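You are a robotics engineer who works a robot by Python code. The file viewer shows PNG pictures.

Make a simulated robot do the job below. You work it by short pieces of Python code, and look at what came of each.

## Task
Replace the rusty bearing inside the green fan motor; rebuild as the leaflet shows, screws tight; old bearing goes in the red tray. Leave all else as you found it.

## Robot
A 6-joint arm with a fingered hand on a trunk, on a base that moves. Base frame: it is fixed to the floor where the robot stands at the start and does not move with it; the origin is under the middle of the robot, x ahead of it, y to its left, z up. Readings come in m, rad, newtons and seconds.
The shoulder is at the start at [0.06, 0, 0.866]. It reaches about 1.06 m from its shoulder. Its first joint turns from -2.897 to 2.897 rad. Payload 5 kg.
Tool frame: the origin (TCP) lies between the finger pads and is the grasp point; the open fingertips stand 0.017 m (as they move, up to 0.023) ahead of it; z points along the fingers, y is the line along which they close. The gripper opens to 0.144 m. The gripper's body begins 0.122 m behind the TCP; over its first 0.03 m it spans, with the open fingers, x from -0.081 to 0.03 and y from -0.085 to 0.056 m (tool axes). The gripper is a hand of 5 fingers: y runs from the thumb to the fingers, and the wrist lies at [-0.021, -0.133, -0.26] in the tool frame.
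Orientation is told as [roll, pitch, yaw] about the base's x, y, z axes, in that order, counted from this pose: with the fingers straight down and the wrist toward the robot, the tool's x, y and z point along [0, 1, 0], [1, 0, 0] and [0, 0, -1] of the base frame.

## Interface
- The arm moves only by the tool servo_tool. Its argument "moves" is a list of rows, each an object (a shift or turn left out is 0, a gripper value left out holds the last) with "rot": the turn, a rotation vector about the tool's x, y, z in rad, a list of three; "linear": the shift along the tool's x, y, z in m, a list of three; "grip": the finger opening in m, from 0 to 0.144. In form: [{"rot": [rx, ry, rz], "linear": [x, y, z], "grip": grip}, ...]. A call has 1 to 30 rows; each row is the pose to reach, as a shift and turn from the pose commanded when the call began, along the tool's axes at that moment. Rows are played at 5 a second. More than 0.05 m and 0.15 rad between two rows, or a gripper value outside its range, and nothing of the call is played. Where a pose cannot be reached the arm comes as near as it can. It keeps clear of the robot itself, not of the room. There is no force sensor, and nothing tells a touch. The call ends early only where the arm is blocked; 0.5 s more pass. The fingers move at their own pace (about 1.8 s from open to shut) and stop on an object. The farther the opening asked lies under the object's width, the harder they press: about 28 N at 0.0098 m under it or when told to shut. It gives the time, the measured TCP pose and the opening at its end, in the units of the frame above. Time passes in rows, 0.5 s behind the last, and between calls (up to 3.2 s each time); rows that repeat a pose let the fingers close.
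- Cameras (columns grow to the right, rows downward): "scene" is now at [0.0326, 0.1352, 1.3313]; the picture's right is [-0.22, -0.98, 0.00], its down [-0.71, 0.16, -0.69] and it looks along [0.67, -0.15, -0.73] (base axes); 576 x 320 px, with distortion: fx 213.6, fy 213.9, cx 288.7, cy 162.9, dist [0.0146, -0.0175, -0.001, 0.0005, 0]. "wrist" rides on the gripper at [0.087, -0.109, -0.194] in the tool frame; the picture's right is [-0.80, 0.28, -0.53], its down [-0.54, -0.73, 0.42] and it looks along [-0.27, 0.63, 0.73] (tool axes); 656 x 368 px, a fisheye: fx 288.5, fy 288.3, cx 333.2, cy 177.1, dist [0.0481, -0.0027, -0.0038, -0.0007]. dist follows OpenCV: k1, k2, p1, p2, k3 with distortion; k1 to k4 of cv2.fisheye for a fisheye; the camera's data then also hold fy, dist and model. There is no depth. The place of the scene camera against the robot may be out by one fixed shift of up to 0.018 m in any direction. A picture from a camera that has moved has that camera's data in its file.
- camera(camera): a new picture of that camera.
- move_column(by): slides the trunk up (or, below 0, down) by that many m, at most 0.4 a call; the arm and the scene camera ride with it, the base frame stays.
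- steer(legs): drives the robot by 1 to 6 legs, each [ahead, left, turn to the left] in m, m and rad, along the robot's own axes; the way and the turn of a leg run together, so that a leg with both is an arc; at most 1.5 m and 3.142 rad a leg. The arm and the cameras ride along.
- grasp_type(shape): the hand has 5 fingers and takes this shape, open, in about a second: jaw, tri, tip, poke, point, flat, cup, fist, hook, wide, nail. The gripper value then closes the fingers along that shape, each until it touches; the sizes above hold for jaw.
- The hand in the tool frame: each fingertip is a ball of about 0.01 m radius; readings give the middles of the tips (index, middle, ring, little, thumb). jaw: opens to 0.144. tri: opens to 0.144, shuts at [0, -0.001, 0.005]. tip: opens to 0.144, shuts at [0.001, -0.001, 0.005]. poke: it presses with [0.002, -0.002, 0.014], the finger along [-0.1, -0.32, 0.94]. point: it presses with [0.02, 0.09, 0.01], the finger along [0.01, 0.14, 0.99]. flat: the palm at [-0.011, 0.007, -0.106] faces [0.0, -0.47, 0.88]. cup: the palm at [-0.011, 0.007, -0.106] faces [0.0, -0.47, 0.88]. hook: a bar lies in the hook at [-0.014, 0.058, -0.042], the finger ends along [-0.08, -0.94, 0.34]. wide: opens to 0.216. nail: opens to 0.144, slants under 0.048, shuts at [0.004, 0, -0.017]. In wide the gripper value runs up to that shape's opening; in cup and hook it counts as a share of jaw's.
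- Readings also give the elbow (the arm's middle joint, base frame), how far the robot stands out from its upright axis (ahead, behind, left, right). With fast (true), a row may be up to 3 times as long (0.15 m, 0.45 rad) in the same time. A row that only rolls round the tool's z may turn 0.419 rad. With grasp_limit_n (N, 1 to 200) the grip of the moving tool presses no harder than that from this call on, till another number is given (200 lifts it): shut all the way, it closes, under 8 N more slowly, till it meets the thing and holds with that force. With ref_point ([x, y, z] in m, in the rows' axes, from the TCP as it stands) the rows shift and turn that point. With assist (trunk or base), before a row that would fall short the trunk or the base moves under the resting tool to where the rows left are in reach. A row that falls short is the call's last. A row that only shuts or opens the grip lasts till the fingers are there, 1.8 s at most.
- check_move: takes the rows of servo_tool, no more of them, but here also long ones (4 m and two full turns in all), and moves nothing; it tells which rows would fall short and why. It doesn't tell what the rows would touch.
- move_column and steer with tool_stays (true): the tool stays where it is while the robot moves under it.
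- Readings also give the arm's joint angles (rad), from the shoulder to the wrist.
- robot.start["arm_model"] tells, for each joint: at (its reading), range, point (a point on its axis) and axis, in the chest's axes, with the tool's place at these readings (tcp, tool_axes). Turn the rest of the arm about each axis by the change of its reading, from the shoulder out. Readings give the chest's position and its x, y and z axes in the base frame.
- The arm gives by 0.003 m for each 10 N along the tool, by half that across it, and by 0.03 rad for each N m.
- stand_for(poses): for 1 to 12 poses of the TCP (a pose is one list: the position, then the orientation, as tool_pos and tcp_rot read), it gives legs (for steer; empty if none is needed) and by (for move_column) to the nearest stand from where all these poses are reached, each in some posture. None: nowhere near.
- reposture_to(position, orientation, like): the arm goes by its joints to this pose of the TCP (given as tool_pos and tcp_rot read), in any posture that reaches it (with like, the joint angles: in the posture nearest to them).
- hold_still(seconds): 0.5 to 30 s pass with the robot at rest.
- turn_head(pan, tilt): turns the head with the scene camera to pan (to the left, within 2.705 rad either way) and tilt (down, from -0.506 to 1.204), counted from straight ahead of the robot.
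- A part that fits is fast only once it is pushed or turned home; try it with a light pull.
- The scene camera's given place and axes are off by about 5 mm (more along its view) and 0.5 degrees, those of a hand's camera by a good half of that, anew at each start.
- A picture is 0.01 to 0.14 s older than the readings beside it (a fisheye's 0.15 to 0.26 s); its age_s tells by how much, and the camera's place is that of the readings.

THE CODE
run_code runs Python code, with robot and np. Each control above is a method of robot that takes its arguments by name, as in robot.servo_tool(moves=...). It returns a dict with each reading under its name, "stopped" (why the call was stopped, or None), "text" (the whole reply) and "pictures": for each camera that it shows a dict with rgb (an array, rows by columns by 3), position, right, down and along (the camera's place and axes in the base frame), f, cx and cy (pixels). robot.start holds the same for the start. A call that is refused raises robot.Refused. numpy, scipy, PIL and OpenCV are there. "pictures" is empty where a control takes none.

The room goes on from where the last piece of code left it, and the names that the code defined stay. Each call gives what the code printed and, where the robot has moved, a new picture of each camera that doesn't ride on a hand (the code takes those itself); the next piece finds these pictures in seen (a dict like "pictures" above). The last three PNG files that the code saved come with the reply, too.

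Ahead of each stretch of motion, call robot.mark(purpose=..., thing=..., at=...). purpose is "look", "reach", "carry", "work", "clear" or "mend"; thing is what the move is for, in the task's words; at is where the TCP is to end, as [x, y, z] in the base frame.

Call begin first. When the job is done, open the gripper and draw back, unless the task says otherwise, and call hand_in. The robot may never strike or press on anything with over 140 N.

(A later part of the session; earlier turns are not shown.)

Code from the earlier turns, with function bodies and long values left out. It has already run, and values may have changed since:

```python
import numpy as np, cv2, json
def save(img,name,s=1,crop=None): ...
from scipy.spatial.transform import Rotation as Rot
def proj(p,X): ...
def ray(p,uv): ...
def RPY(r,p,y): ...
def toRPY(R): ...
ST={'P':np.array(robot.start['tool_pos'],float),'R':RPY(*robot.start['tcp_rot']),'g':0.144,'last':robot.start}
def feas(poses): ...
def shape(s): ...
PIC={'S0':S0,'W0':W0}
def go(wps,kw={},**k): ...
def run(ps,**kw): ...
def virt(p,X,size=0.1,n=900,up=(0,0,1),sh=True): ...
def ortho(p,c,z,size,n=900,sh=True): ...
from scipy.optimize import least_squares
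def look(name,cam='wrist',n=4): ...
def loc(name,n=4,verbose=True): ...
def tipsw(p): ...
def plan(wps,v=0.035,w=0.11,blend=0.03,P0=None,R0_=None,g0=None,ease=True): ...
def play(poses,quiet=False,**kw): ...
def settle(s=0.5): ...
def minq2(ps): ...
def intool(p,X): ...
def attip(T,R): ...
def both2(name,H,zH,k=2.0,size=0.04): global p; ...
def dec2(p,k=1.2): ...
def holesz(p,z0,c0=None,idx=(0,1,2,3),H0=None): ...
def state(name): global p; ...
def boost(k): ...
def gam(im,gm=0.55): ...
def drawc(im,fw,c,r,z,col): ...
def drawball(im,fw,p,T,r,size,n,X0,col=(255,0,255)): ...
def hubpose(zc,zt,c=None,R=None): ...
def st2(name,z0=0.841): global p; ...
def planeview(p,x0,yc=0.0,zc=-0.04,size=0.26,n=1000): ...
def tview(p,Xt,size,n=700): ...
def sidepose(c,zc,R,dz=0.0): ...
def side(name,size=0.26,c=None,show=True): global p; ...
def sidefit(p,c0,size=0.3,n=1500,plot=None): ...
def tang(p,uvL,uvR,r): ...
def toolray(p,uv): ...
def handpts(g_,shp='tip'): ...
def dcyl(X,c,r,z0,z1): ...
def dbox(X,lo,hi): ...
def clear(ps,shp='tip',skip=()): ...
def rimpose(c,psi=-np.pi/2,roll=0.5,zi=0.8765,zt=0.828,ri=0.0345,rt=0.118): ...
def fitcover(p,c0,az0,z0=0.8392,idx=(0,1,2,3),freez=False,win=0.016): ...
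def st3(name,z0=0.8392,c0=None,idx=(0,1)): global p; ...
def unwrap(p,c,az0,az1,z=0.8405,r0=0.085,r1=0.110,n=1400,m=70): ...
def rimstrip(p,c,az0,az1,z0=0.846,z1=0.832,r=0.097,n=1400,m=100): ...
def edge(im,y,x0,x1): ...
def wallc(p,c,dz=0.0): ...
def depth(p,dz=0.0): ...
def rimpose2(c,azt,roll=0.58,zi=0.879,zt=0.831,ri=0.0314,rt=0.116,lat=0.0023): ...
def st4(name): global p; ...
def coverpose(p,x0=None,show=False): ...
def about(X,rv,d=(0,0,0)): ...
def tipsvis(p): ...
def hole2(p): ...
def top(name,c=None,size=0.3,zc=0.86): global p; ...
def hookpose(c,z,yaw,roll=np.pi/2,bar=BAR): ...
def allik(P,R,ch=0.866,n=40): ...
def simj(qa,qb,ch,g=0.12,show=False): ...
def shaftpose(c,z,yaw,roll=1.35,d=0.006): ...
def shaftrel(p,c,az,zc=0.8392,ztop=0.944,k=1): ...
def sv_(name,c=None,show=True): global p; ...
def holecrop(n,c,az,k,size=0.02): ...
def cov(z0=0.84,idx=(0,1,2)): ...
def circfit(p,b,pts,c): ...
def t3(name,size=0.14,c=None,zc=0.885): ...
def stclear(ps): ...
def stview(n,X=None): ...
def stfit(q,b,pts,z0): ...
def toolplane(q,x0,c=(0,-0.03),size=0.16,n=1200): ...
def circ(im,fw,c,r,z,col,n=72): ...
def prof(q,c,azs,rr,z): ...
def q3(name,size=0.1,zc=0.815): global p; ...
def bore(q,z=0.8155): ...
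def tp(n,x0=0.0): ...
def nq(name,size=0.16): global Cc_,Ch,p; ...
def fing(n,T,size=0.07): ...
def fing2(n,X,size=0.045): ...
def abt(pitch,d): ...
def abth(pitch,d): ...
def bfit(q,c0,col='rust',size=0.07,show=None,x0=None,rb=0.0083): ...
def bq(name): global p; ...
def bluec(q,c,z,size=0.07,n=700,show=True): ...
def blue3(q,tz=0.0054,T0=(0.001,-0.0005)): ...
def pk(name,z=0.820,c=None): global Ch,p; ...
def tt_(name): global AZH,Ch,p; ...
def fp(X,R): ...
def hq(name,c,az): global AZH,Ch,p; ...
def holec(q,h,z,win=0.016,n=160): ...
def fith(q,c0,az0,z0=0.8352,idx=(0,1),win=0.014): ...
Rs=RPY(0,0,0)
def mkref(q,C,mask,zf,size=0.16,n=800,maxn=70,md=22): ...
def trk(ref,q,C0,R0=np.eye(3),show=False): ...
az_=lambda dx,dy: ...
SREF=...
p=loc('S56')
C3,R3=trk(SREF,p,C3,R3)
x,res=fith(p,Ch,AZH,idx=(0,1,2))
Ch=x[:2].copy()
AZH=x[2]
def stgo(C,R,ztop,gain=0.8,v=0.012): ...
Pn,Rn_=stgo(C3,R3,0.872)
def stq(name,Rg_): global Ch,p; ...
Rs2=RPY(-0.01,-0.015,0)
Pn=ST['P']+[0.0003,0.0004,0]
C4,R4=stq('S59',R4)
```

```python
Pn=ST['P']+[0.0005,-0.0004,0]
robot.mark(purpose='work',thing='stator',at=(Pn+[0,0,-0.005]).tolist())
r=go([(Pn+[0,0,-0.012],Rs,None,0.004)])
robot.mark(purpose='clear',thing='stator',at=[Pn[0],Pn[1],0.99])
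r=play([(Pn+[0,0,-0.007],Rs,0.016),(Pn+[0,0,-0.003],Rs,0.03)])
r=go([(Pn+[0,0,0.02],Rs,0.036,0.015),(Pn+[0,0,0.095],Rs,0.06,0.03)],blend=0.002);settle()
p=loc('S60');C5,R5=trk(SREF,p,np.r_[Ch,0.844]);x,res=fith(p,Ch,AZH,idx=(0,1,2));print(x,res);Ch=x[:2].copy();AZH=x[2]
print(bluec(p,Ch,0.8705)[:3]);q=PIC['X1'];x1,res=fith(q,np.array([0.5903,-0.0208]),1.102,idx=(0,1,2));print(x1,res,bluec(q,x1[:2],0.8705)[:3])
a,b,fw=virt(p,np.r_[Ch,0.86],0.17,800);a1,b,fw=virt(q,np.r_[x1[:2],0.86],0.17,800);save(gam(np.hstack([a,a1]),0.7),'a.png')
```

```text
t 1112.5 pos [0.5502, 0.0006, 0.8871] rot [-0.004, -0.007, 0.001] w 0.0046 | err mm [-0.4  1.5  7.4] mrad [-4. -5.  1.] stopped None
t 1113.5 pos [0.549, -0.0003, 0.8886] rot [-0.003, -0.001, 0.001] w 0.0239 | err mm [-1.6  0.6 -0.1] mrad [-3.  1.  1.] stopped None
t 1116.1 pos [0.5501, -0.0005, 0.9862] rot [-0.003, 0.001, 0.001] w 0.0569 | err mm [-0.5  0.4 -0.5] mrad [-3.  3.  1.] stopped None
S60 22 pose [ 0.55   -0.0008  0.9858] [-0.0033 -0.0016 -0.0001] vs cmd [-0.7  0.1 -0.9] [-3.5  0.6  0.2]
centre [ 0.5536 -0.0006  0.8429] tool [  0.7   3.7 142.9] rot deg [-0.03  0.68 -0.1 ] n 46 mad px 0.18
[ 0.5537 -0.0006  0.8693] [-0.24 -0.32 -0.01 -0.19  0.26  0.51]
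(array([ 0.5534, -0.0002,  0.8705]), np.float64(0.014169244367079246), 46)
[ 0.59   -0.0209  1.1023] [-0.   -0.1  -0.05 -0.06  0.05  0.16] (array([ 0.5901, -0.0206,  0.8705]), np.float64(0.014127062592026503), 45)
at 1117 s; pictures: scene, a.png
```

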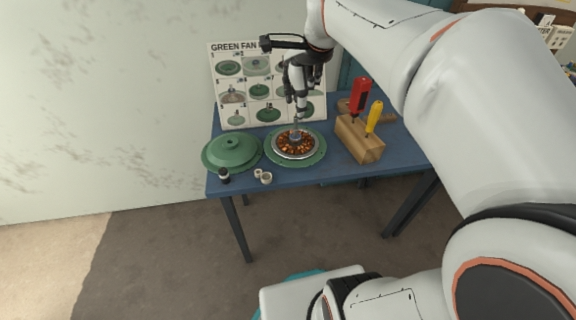

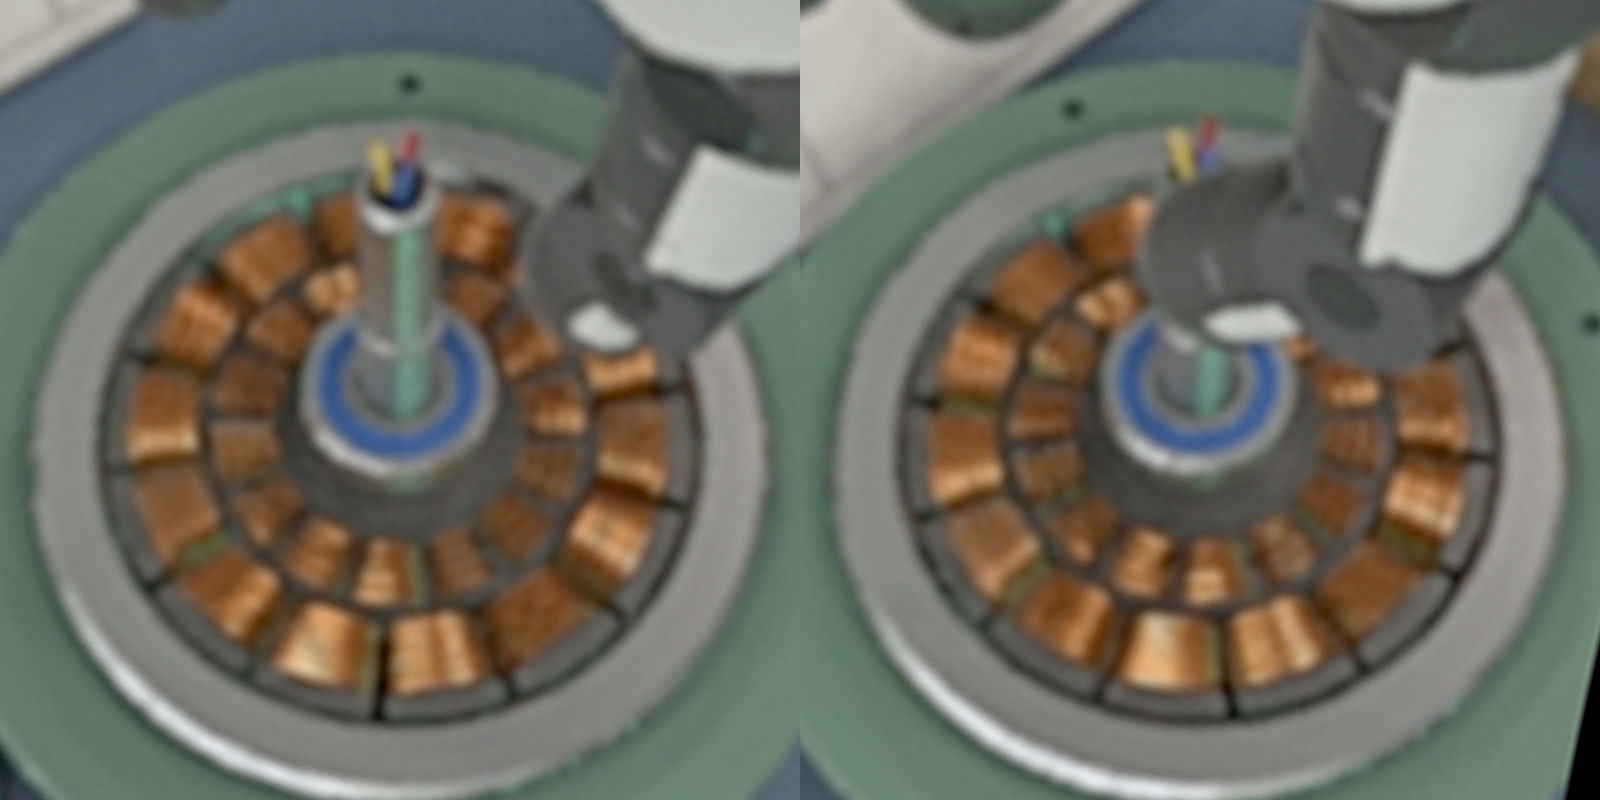

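```python
Cc_=Ch.copy();Cv=np.array([0.5987,0.2139]);Rn=RPY(0.13,0,0.25)
Pk=np.r_[Cv,0.8447]-Rn@np.array([0.0018,-0.001,-0.013]);print(Pk)
robot.mark(purpose='reach',thing='top cover',at=Pk.tolist())
r=shape('nail');ST['last']=r;ST['g']=0.144
wps=[((0.575,0.10,0.975),RPY(0.06,0,0.12),0.09,0.04),(Pk+[0,0,0.07],Rn,0.064,0.04),(Pk+[0,0,0.028],Rn,0.062,0.02)]
ps=plan(wps,blend=0.04);print(feas(ps),minq2(ps),len(ps));clear(ps,'tip',skip=('shaft','dome','flange'))
r=run(ps,grasp_limit_n=200);settle()
p=loc('V10');x,res=fith(p,Cv,np.radians(66.7),z0=0.8045,idx=(0,1,2));print(x,np.degrees(x[2]),res);print(np.round(p['tips'][[0,4]]*1000,1).tolist(),np.round((tipsw(p)[[0,4]]-np.r_[x[:2],0.846])*1000,1).tolist())
im,b=ortho(p,Cv,0.8045,0.26,900);save(gam(im,0.8),'a.png')
im,b=ortho(p,x[:2],0.846,0.09,700);im=np.ascontiguousarray(gam(im,0.8))
for r_ in (0.0097,0.027): cv2.circle(im,(350,350),int(r_/0.09*700),(255,255,0),1)
save(im,'b.png')
```

```text
[0.5997 0.214  0.8316]
t 1117.5 pos [0.5501, -0.0005, 0.9863] rot [-0.003, -0.001, 0.001] w 0.1348 | err mm [-0.5  0.4 -0.4] mrad [-3.  1.  1.] stopped None
[[0.001, 0.0803, 0.0048], [-0.0125, -0.0055, -0.0614], [-0.0348, -0.0099, -0.0783], [-0.0522, -0.0119, -0.0882], [0.0001, -0.0814, 0.003]]
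(np.float64(2.6475680922502387e-06), np.float64(0.0736535682818998), np.float64(0.06500093863959086), array([-0.2931,  0.0123,  0.    ,  1.9082, -0.0283,  0.6672, -0.1798])) -0.2456777300403591 11
leaf 35 mm@0 [-21, -133, -260]
t 1120.9 pos [0.5994, 0.215, 0.8595] rot [0.129, 0.003, 0.249] w 0.0626 | err mm [-0.3  1.  -0.1] mrad [-2.  3. -1.] stopped None
V10 1 pose [0.5997 0.2143 0.8589] [0.1289 0.0018 0.2488] vs cmd [ 0.   0.2 -0.6] [-1.5  1.4 -1.2]
[0.5984 0.2135 1.1593] 66.4217523416965 [-1.64 -1.61  1.09  0.55  0.55  1.07]
[[-0.1, 40.5, -3.7], [-0.1, -41.5, -3.9]] [[40.7, 10.2, 16.4], [-38.8, -10.0, 16.9]]
at 1121 s; pictures: scene, a.png, b.png
```

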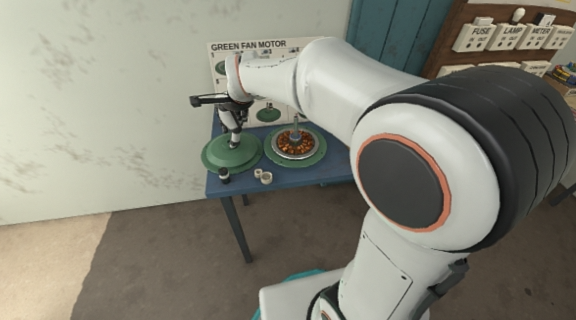

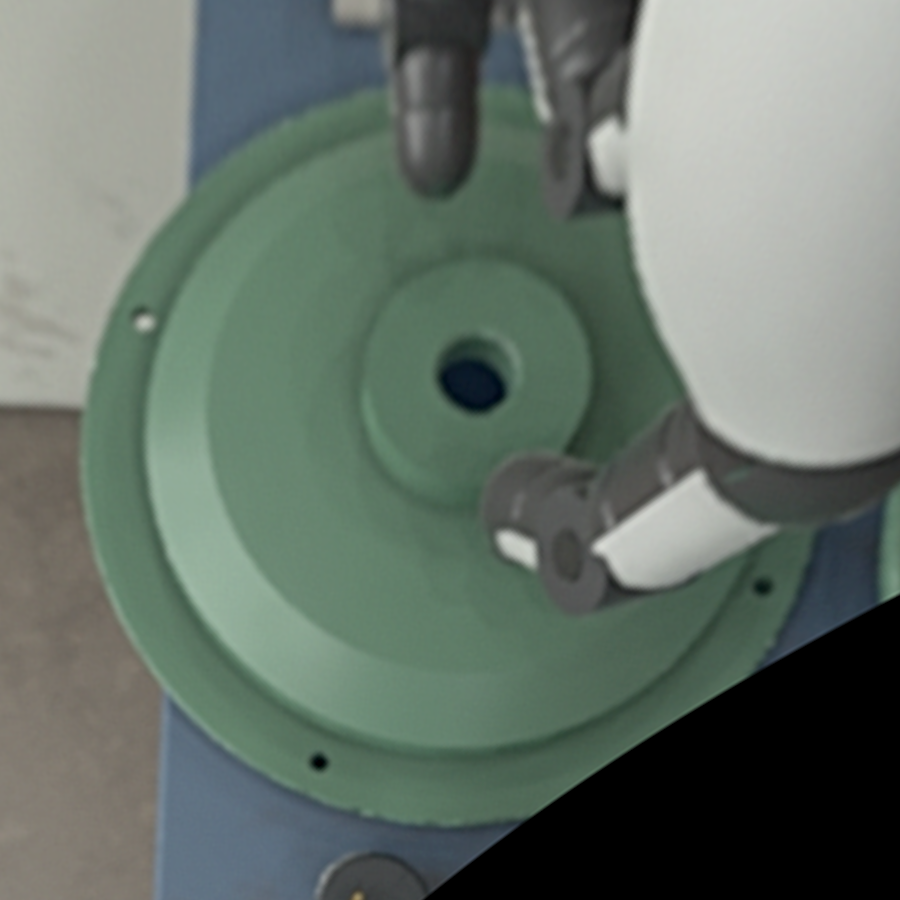

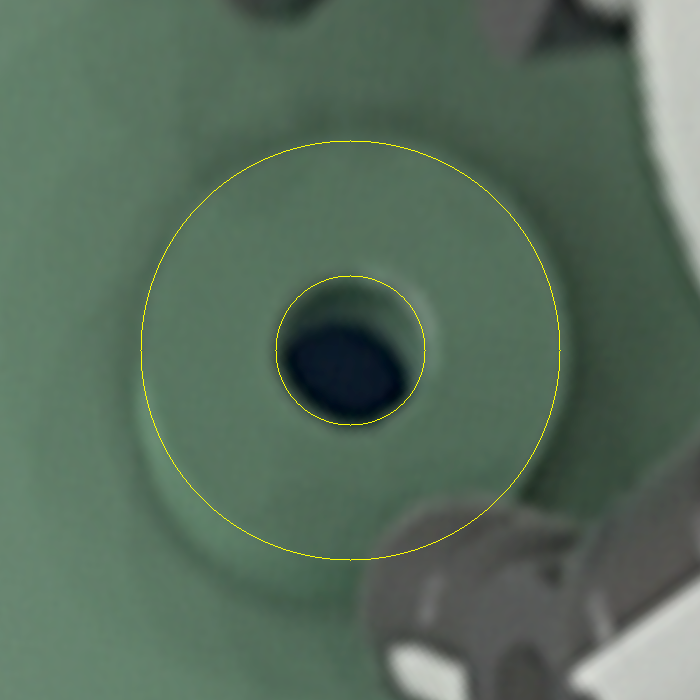

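```python
Pk=Pk+[-0.0007,-0.0006,0.0004]
r=go([(Pk+[0,0,0.009],Rn,0.062,0.008)])
r=play([(Pk+[0,0,0.0052],Rn,0.058),(Pk+[0,0,0.002],Rn,0.052),(Pk,Rn,0.044),(Pk,Rn,0.034),(Pk,Rn,0.034)]);settle()
p=loc('V11',verbose=False);print(np.round((p['pose'][0]-ST['P'])*1000,1),np.round(p['tips'][[0,4]]*1000,1).tolist(),np.round((tipsw(p)[[0,4]]-np.r_[Cv,0.846])*1000,1).tolist())
a,b,fw=virt(p,np.r_[Cv,0.84],0.14,700)
robot.mark(purpose='carry',thing='top cover',at=[Ch[0],Ch[1],0.867])
r=go([(Pk+[0,0,0.008],Rn,None,0.003),(Pk+[0,0,0.022],Rn,None,0.007)],blend=0.001);settle()
p=loc('V12',verbose=False);print(np.round((p['pose'][0]-ST['P'])*1000,1),np.round(p['tips'][[0,4]]*1000,1).tolist())
a2,b,fw=virt(p,np.r_[Cv,0.862],0.14,700);save(gam(np.hstack([a,a2]),0.8),'a.png');save(p['rgb'],'b.png',2)
```

```text
t 1122.5 pos [0.5984, 0.2138, 0.841] rot [0.129, 0.003, 0.249] w 0.0626 | err mm [-0.6  0.4  0. ] mrad [-2.  3. -1.] stopped None
t 1124.0 pos [0.5989, 0.212, 0.8375] rot [0.129, 0.013, 0.245] w 0.0578 | err mm [-0.1 -1.4  5.5] mrad [-4. 12. -5.] stopped None
[-1.8  0.9  3.4] [[1.4, 32.5, -8.7], [1.2, -35.6, -11.9]] [[30.1, 8.6, -2.2], [-35.8, -8.5, 1.7]]
t 1126.0 pos [0.6004, 0.2139, 0.8532] rot [0.127, 0.004, 0.249] w 0.053 | err mm [ 1.4  0.5 -0.8] mrad [-4.  3. -1.] stopped None
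[ 1.3  0.5 -1.1] [[2.9, 31.7, -10.3], [2.4, -31.9, -12.0]]
at 1127 s; pictures: scene, a.png, b.png
```

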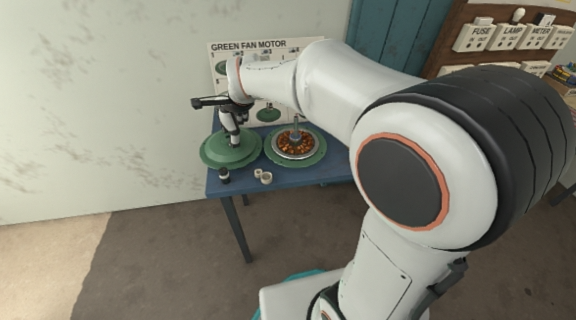

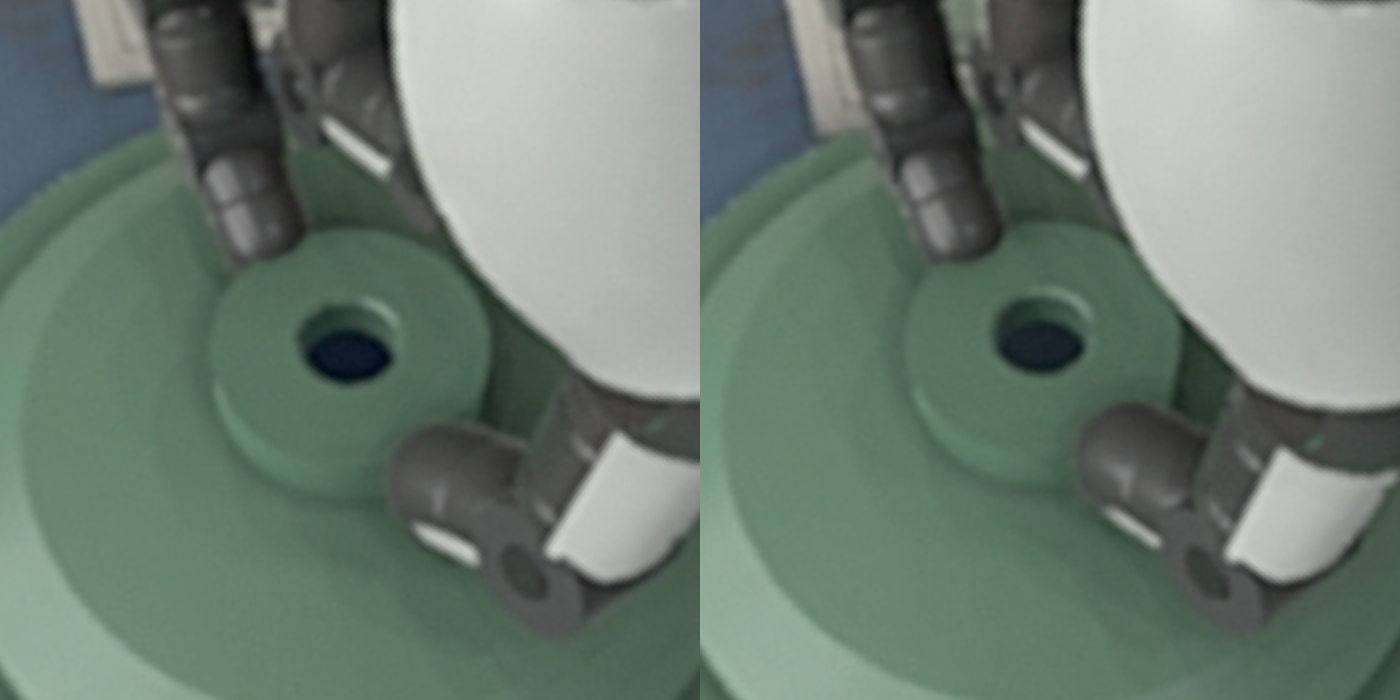

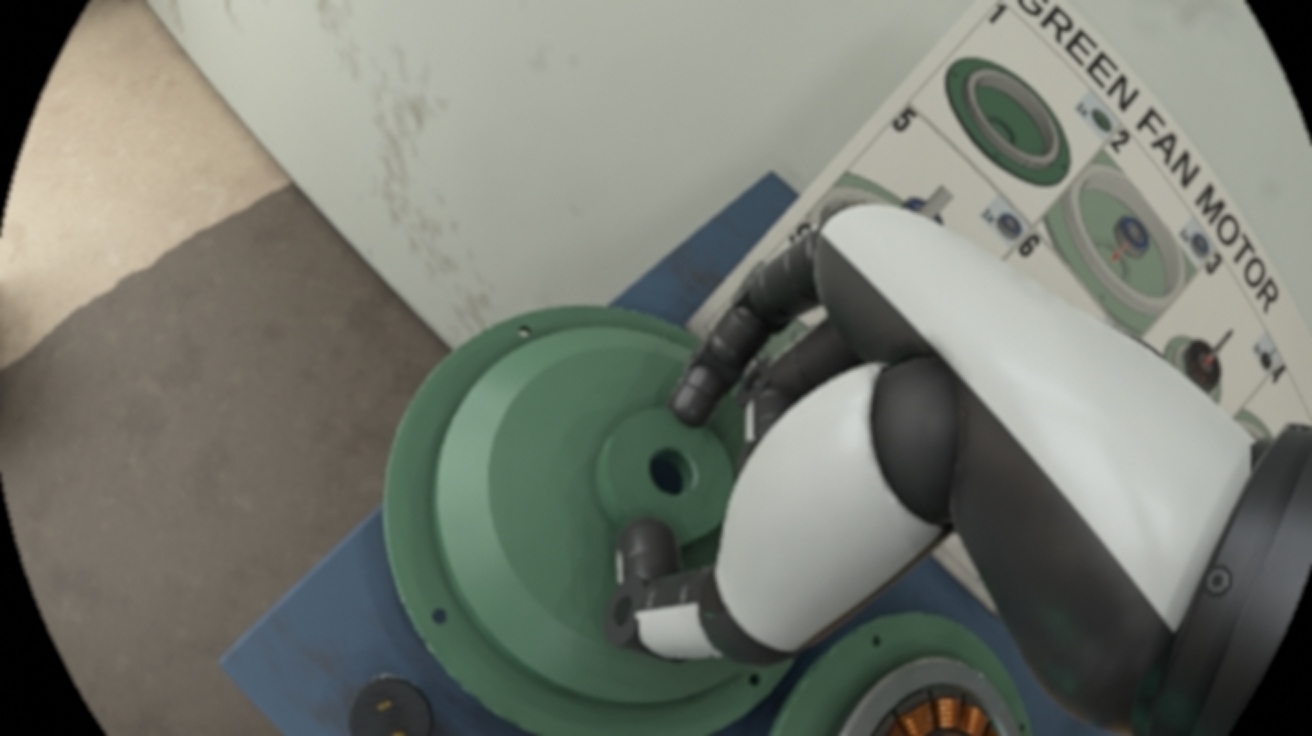

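```python
import inspect
print(ST['P'],ST['g'],toRPY(ST['R']))
```

```text
[0.599  0.2134 0.854 ] 0.034 [0.13 0.   0.25]
at 1127 s; pictures: none, as the robot has not moved
```

```python
q=look('W1');s=look('W1s','scene')
save(gam(q['rgb'],0.7),'a.png',2);save(s['rgb'],'b.png',2)
print(np.round(q['tips']*1000,1), q['pose'][0], toRPY(q['pose'][1]))
print(np.round(PIC['V12']['tips']*1000,1))
print([k for k in PIC][-30:])
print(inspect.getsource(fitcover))
```

```text
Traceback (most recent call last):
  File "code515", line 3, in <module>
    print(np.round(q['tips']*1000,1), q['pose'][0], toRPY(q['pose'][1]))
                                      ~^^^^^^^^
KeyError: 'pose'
at 1127 s; pictures: a.png, b.png
```

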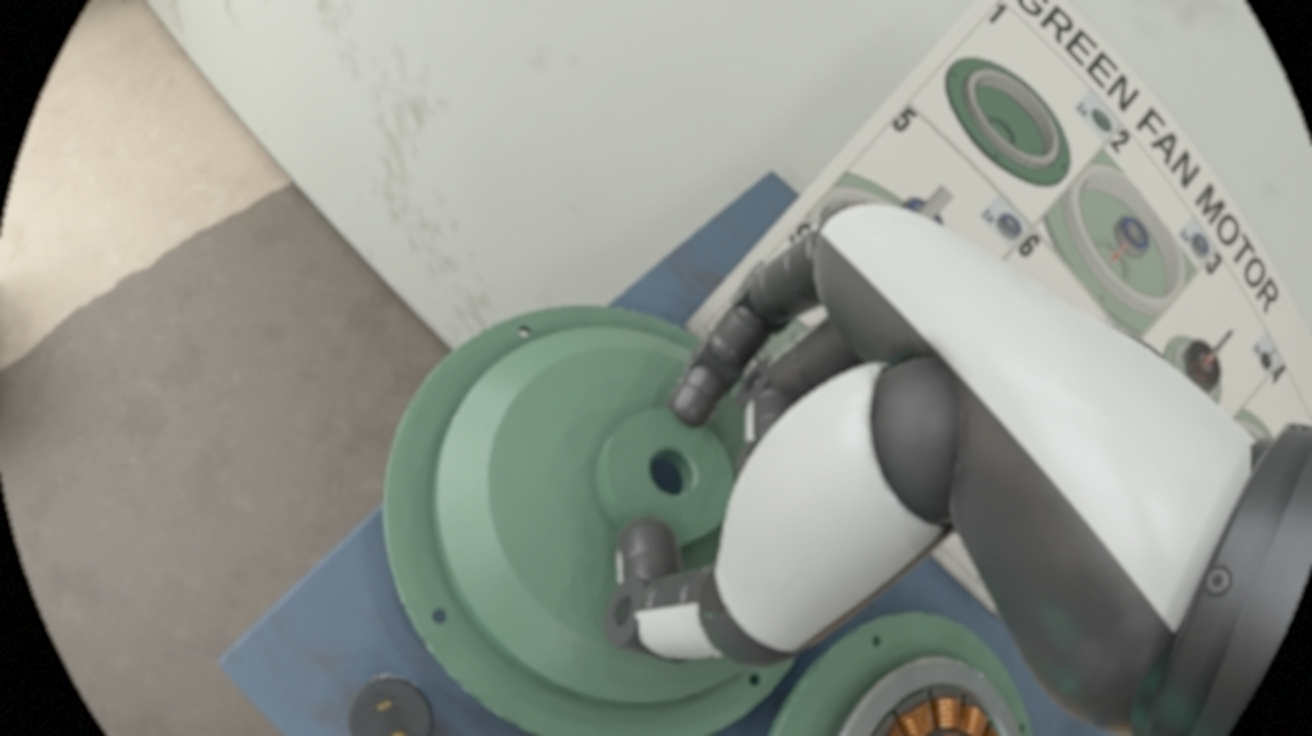

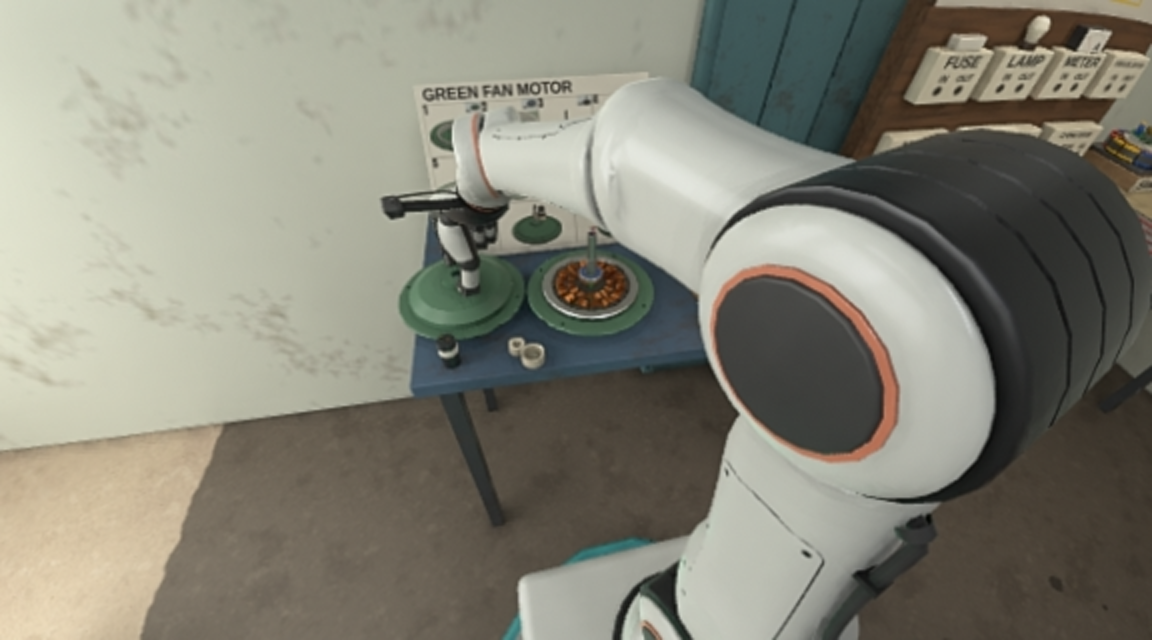

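```python
loc('W1') if False else None
print(q.keys(),PIC['V12'].keys())
print([k for k in PIC][-30:])
```

```text
dict_keys(['position', 'right', 'down', 'along', 'f', 'cx', 'cy', 'fy', 'dist', 'model', 'age_s', 'rgb', 'tcp', 'Rt', 'tips', 'raw', 'cmd', 'q']) dict_keys(['position', 'right', 'down', 'along', 'f', 'cx', 'cy', 'fy', 'dist', 'model', 'age_s', 'rgb', 'tcp', 'Rt', 'tips', 'raw', 'cmd', 'q', 'pose'])
['B7', 'B8', 'B9', 'B10', 'B11', 'B12', 'B13', 'B14', 'B15', 'B16', 'B17', 'B18', 'B19', 'B20', 'B21', 'S50', 'S51', 'S52', 'S53', 'S54', 'S55', 'S56', 'S57', 'S58', 'S59', 'S60', 'V10', 'V11', 'V12', 'W1s']
at 1127 s; pictures: none, as the robot has not moved
```

```python
q=loc('CV1');v=PIC['V12']
print(np.round([intool(q,t) for t in tipsw(q)],4))
d=np.abs(q['rgb'].astype(float)-v['rgb']).mean(-1);print(d.mean())
im,b,fw=virt(q,[0.599,0.2134,0.84],0.26,1100,up=(1,0,0));save(gam(im,0.7),'a.png')
im,b=ortho(q,[0.599,0.2134],0.825,0.26,1100);save(gam(im,0.7),'b.png')
print(Pk)
```

```text
CV1 2 pose [0.6002 0.2139 0.8529] [0.1303 0.0021 0.2486] vs cmd [ 1.3  0.5 -1.1] [-0.2  2.2 -1.4]
[[ 0.0029  0.0317 -0.0103]
 [-0.0118 -0.0029 -0.0829]
 [-0.0356 -0.0063 -0.0936]
 [-0.0516 -0.0083 -0.1003]
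 [ 0.0024 -0.0319 -0.012 ]]
1.3862768977553905
[0.599  0.2134 0.832 ]
at 1127 s; pictures: a.png, b.png
```

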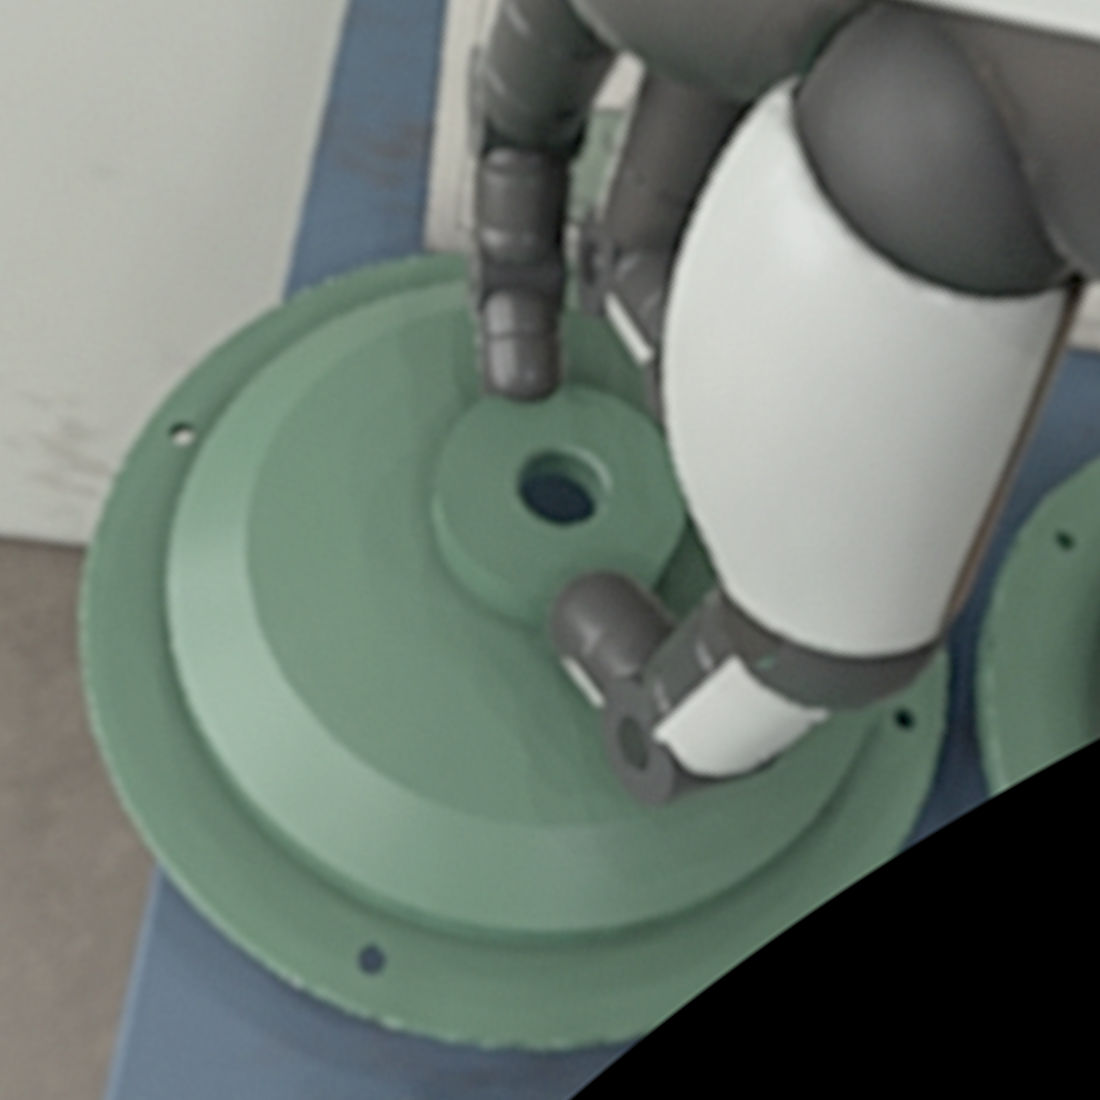

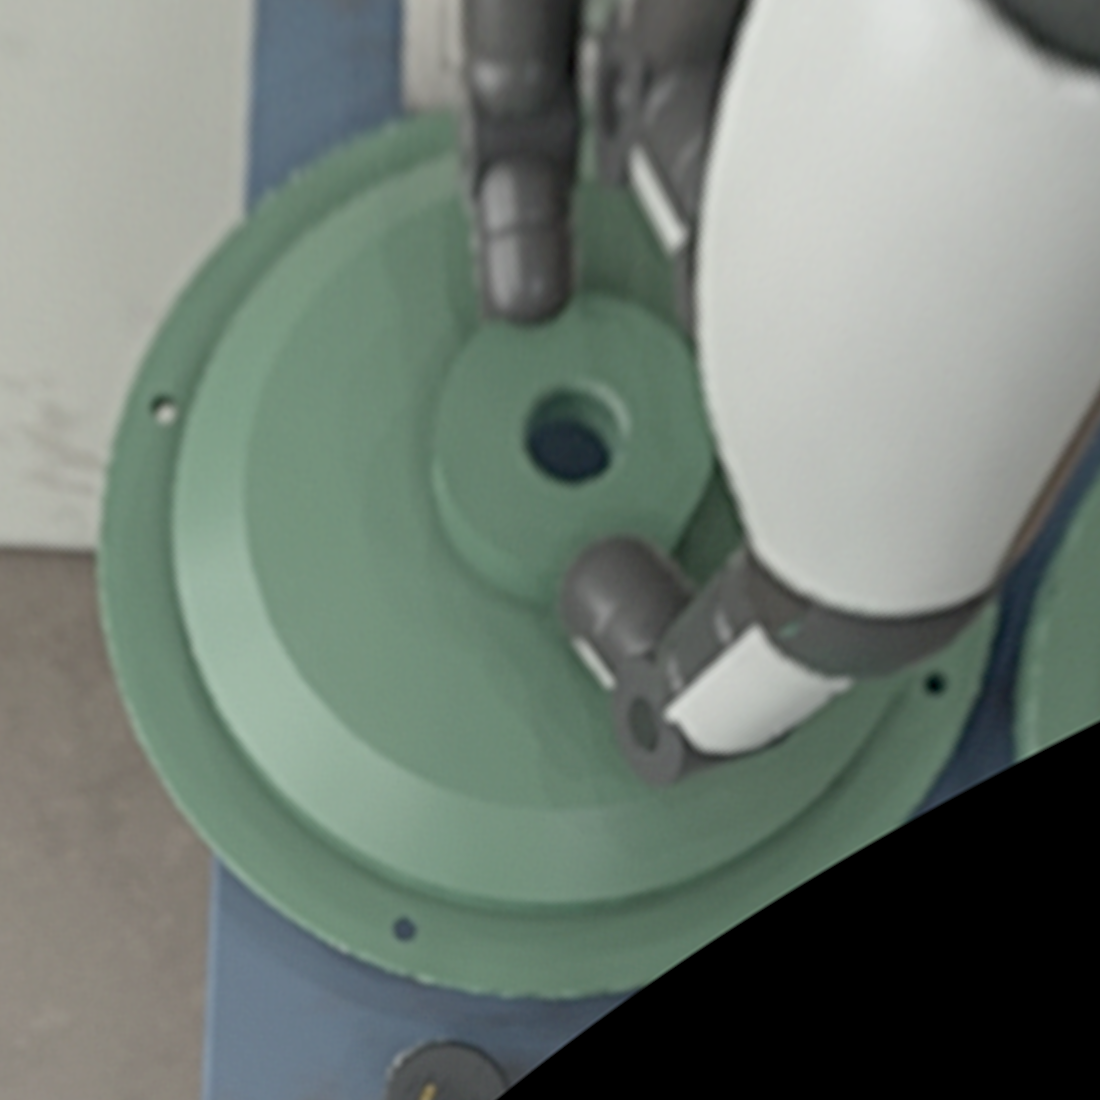

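```python
def edgepts(q,C,R,r,h,azs,span=0.004,mode='g',sign=0):
    """subpixel edge points of a circle (radius r, height h over C along R's z); returns uv, az"""
    f=q['rgb'].astype(np.float32)
    if mode=='g': F=(f[...,1]-0.5*(f[...,0]+f[...,2]))
    elif mode=='l': F=f.mean(-1)
    elif mode=='gr': F=f[...,1]-f[...,0]
    out=[];ao=[];st=[]
    t=np.linspace(-span,span,81)
    for a in azs:
        prof=0
        for da in np.linspace(-1,1,5)*min(0.0015/r,0.15):
            P=C+np.c_[(r+t)*np.cos(a+da),(r+t)*np.sin(a+da),np.full_like(t,h)]@R.T
            uv=proj(q,P).astype(np.float32)
            if uv.min()<2 or uv[:,0].max()>653 or uv[:,1].max()>365: prof=None;break
            prof=prof+cv2.remap(F,uv[:,0][None],uv[:,1][None],cv2.INTER_CUBIC)[0]/5
        if prof is None: continue
        g=np.gradient(cv2.GaussianBlur(prof[None],(0,0),3)[0]);g=np.abs(g) if sign==0 else np.maximum(sign*g,0)
        i=g[4:-4].argmax()+4;w=np.maximum(g-0.6*g[i],0)*(np.abs(np.arange(81)-i)<12)
        if w.sum()<=0: continue
        tt=(w*t).sum()/w.sum()
        out.append(proj(q,C+R@np.array([(r+tt)*np.cos(a),(r+tt)*np.sin(a),h]))[0]);ao.append(a);st.append(g[i])
    return np.array(out),np.array(ao),np.array(st)
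def onplane(q,uv,C,R,h):
    d=ray(q,uv);d=np.atleast_2d(d);n=R[:,2];o=q['position'];s=((C+n*h-o)@n)/(d@n);return ((o+d*s[:,None])-C)@R
v=PIC['V11'];print(v['cmd'][0],v['pose'][0]);v=PIC['V10'];print(v['cmd'][0],v['pose'][0])
im,b=ortho(PIC['V10'],[0.599,0.2134],0.804,0.26,1100);save(gam(im,0.7),'a.png')
r=settle(3);q2=loc('CV2');print(np.round([intool(q2,t) for t in tipsw(q2)],4)[[0,4]])
fl=cv2.calcOpticalFlowFarneback(cv2.cvtColor(q['rgb'],cv2.COLOR_RGB2GRAY),cv2.cvtColor(q2['rgb'],cv2.COLOR_RGB2GRAY),None,0.5,1,21,5,7,1.5,0)
for u in [(262,165),(220,308),(377,340),(335,235)]: print(u,fl[u[1],u[0]].round(2))
```

```text
[0.599  0.2134 0.832 ] [0.5972 0.2144 0.8354]
[0.5997 0.214  0.8596] [0.5997 0.2143 0.8589]
CV2 2 pose [0.6002 0.214  0.8528] [0.1304 0.0021 0.2486] vs cmd [ 1.2  0.6 -1.2] [-0.2  2.2 -1.4]
[[ 0.0022  0.0314 -0.011 ]
 [ 0.0025 -0.0333 -0.012 ]]
(262, 165) [ 3.79 -1.06]
(220, 308) [-2.   -3.79]
(377, 340) [-1.92  2.42]
(335, 235) [0.49 0.16]
at 1130 s; pictures: scene, a.png
```

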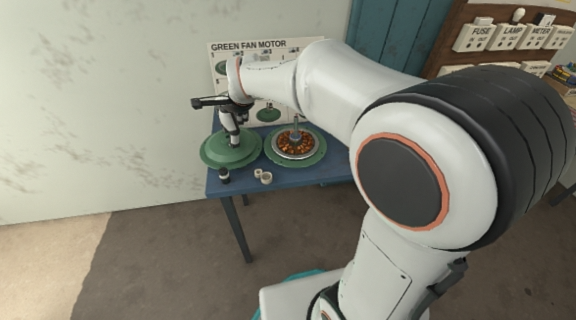

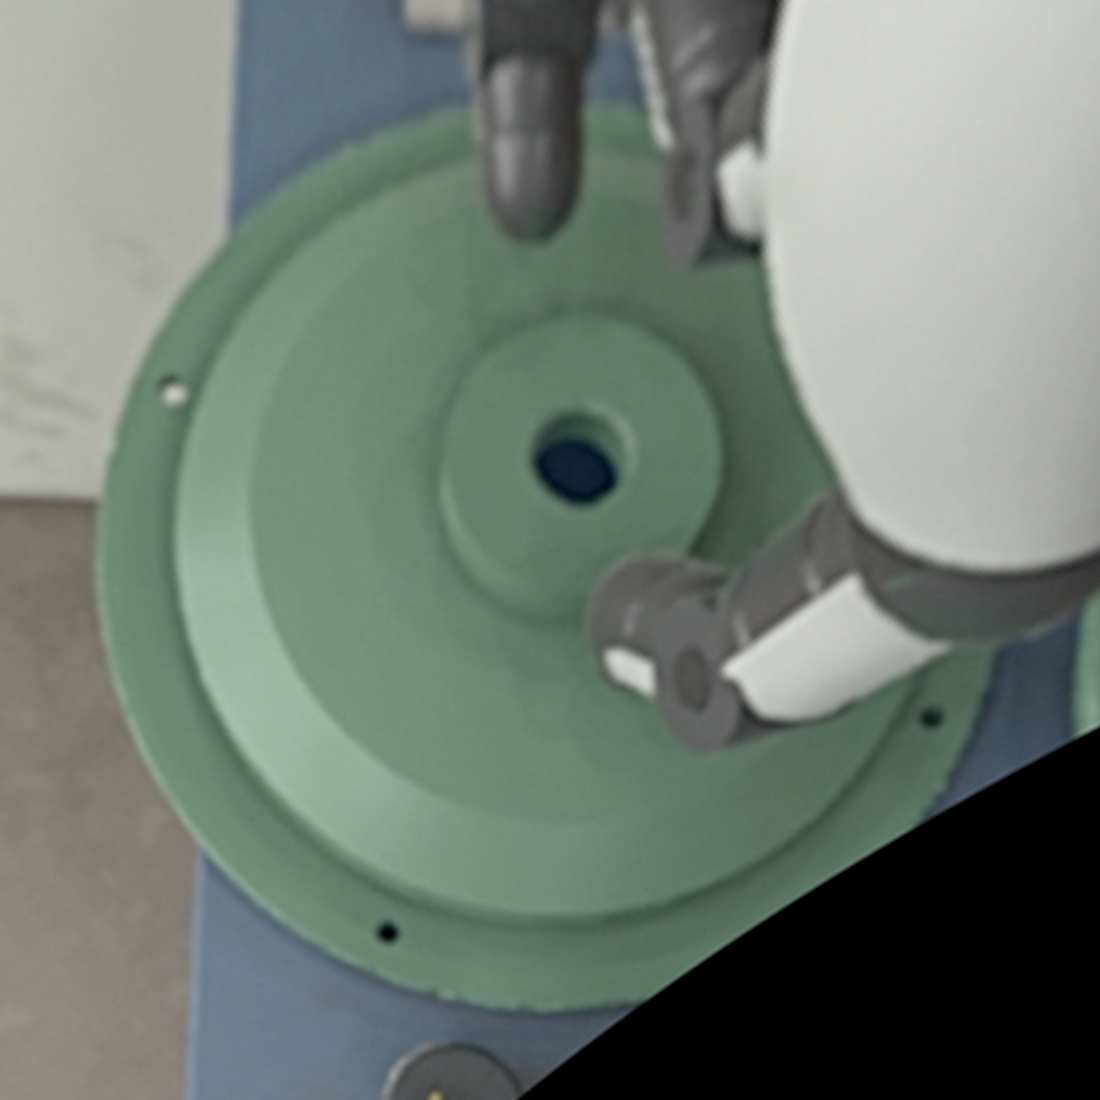

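```python
def covfit(q,C0,az0,R0=np.eye(3),azs=None,show=None,holes=(0,1,2)):
    C=np.array(C0,float);R=R0.copy()
    if azs is None: azs=np.radians(np.arange(45,200,4))
    for it in range(3):
        uv,a,st=edgepts(q,C,R,RRIM,0,azs,span=0.006 if it==0 else 0.003,mode='g',sign=-1)
        def res(d):
            Rr=Rot.from_rotvec([d[3],d[4],0]).as_matrix()@R;L=onplane(q,uv,C+d[:3],Rr,0);return np.r_[(np.hypot(L[:,0],L[:,1])-RRIM)*1000,d[3:]*3]
        s=least_squares(res,np.zeros(5),x_scale=[1e-3]*3+[1e-2]*2,loss='soft_l1',f_scale=0.3);C=C+s.x[:3];R=Rot.from_rotvec([s.x[3],s.x[4],0]).as_matrix()@R
    return C,R,s
v=PIC['V10'];C=np.array([0.599,0.2134,0.804])
azs=np.radians(np.r_[np.arange(20,235,4)])
uv,a,st=edgepts(v,C,np.eye(3),0.1075,0,azs,span=0.006,mode='g',sign=-1)
L=onplane(v,uv,C,np.eye(3),0)
s_=least_squares(lambda d:(np.hypot(L[:,0]-d[0],L[:,1]-d[1])-d[2])*1000,[0,0,0.107],loss='soft_l1',f_scale=0.3,x_scale=1e-3);print(s_.x,np.round(s_.fun,1))
ims=[]
for n in ['V10','CV1','CV2']:
    p=PIC[n];X=p['pose'][0]+p['pose'][1]@np.array([0,0,-0.012]);im,b,fw=virt(p,X,0.11,600,up=(1,0,0));im=gam(im,0.7).copy()
    for t in tipsw(p)[[0,4]]:
        u=fw(t)[0];cv2.circle(im,(int(u[0]),int(u[1])),3,(255,0,0),-1)
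    ims.append(im)
save(np.hstack(ims),'a.png')
im,b=ortho(q2,[0.599,0.2134],0.825,0.26,1100);save(gam(im,0.7),'b.png')
```

```text
[-0.0013 -0.0004  0.1075] [ 0.3 -0.3  0.8  0.2  0.2  0.1 -0.1 -0.4 -0.2  0.1 -0.5 -0.7 -0.7 -0.3
  0.  -0.2  0.   0.2  0.3  0.4  0.3  0.   0.2  0.2  0.1 -0.1 -0.1  0.1
  0.   0.  -0.3 -0.  -0.   0.1 -0.1 -0.1 -0.1 -0.1  0.1  0.   0.2 -0.2]
at 1130 s; pictures: a.png, b.png
```

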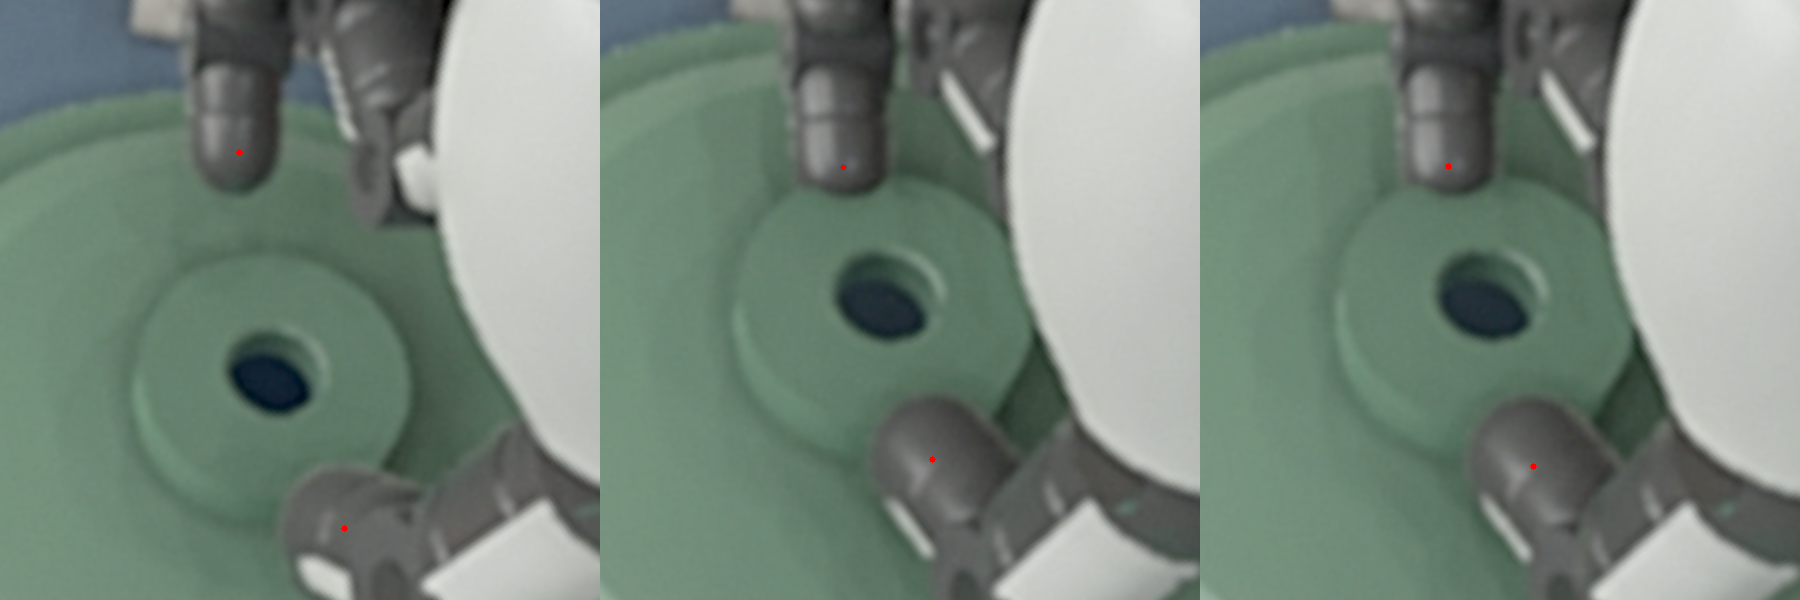

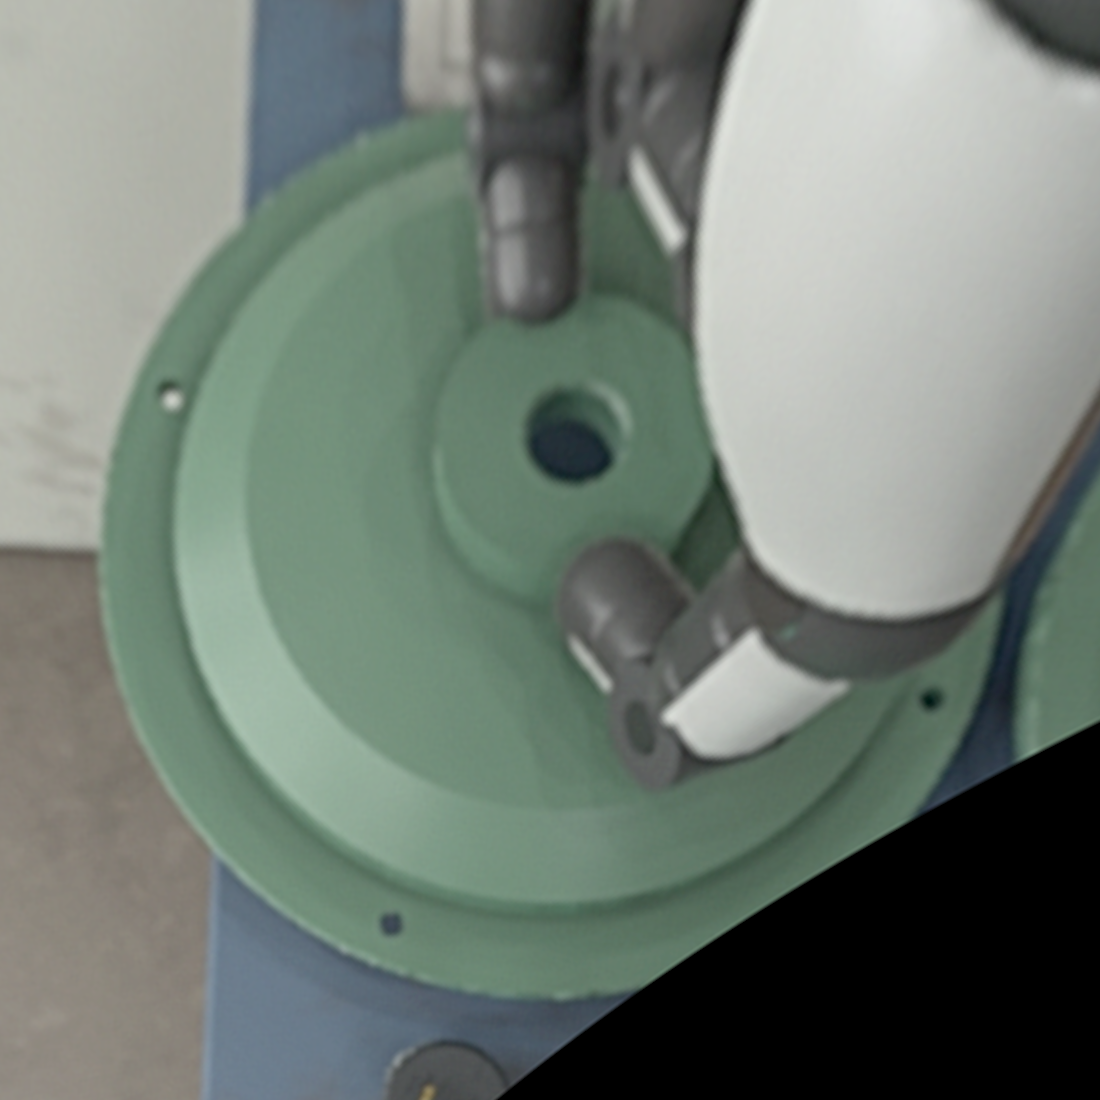

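```python
RRIM=0.1075
def holec2(q,C,R,az,win=0.014,n=140):
    """centre of a flange hole, dark or bright or coloured: by lack of greenness"""
    h=C+R@np.array([0.097*np.cos(az),0.097*np.sin(az),0])
    u=(np.arange(n)-(n-1)/2)/n*win;U,V=np.meshgrid(u,u);P=h+np.stack([U,V,0*U],-1)@R.T
    uv=proj(q,P.reshape(-1,3)).reshape(n,n,2).astype(np.float32);f=cv2.remap(q['rgb'].astype(np.float32),uv[...,0],uv[...,1],cv2.INTER_CUBIC)
    g=cv2.GaussianBlur(f[...,1]-0.5*(f[...,0]+f[...,2]),(0,0),n*0.0005/win);rr=np.hypot(U,V)
    bg=np.median(g[(rr>0.0045)&(rr<0.0065)]);d=bg-g;ds=cv2.GaussianBlur(d,(0,0),n*0.001/win)*(rr<0.0045);j,i=np.unravel_index(ds.argmax(),ds.shape)
    W=np.maximum(d-0.35*d[j,i],0)*(np.hypot(U-U[j,i],V-V[j,i])<0.004)
    return h+R@np.array([(W*U).sum()/W.sum(),(W*V).sum()/W.sum(),0])
def covfit(q,C0,az0,R0=np.eye(3),rel=(-40,125),holes=(0,1,2),verbose=True,wt=1.0):
    C=np.array(C0,float);R=R0@Rot.from_rotvec([0,0,az0]).as_matrix()
    azs=np.radians(np.arange(rel[0],rel[1],3))
    for it in range(3):
        uv,a,st=edgepts(q,C,R,RRIM,0,azs,span=0.006 if it==0 else 0.003,mode='g',sign=-1)
        hu=np.array([proj(q,holec2(q,C,R,i*np.pi/2))[0] for i in holes]);H=np.array([[0.097*np.cos(i*np.pi/2),0.097*np.sin(i*np.pi/2)] for i in holes])
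        def res(d):
            Rr=Rot.from_rotvec(d[3:]).as_matrix()@R;L=onplane(q,uv,C+d[:3],Rr,0);Lh=onplane(q,hu,C+d[:3],Rr,0)[:,:2]
            return np.r_[(np.hypot(L[:,0],L[:,1])-RRIM)*1000*0.5,(Lh-H).ravel()*1000*wt]
        s=least_squares(res,np.zeros(6),x_scale=[1e-3]*3+[1e-2]*3,loss='soft_l1',f_scale=0.3);C=C+s.x[:3];R=Rot.from_rotvec(s.x[3:]).as_matrix()@R
    az=np.arctan2(R[1,0],R[0,0])
    if verbose: print('C',np.round(C,4),'az',np.degrees(az).round(2),'normal deg',np.degrees(R[:2,2]).round(2),'hubtop in tool',np.round(intool(q,C+R[:,2]*0.042)*1000,1),'res',np.round(s.fun[-2*len(holes):],2),np.std(s.fun).round(2))
    return C,R,az
covfit(PIC['V10'],[0.5977,0.213,0.804],np.radians(66.9))
covfit(PIC['V12'],[0.599,0.213,0.825],np.radians(69))
covfit(PIC['CV1'],[0.599,0.213,0.825],np.radians(69))
covfit(PIC['CV2'],[0.599,0.213,0.825],np.radians(67));
```

```text
C [0.5978 0.2131 0.8039] az 66.54 normal deg [-0.06  0.29] hubtop in tool [-2.1 -2.1 12.8] res [ 0.38 -0.1  -0.06  0.06  0.09 -0.04] 0.18
C [0.6006 0.2141 0.8235] az 69.71 normal deg [0.19 1.39] hubtop in tool [  2.6   0.7 -12.4] res [ 0.22 -0.06 -0.02  0.17  0.06 -0.04] 0.17
C [0.6006 0.2141 0.8235] az 69.65 normal deg [-0.28  1.67] hubtop in tool [  2.9   0.5 -12.3] res [ 0.32 -0.04 -0.07  0.13 -0.    0.03] 0.17
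C [0.6004 0.2137 0.8236] az 67.39 normal deg [-0.07  1.58] hubtop in tool [  2.4   0.3 -12.6] res [ 0.42  0.06 -0.04  0.01 -0.08  0.1 ] 0.18
at 1130 s; pictures: none, as the robot has not moved
```

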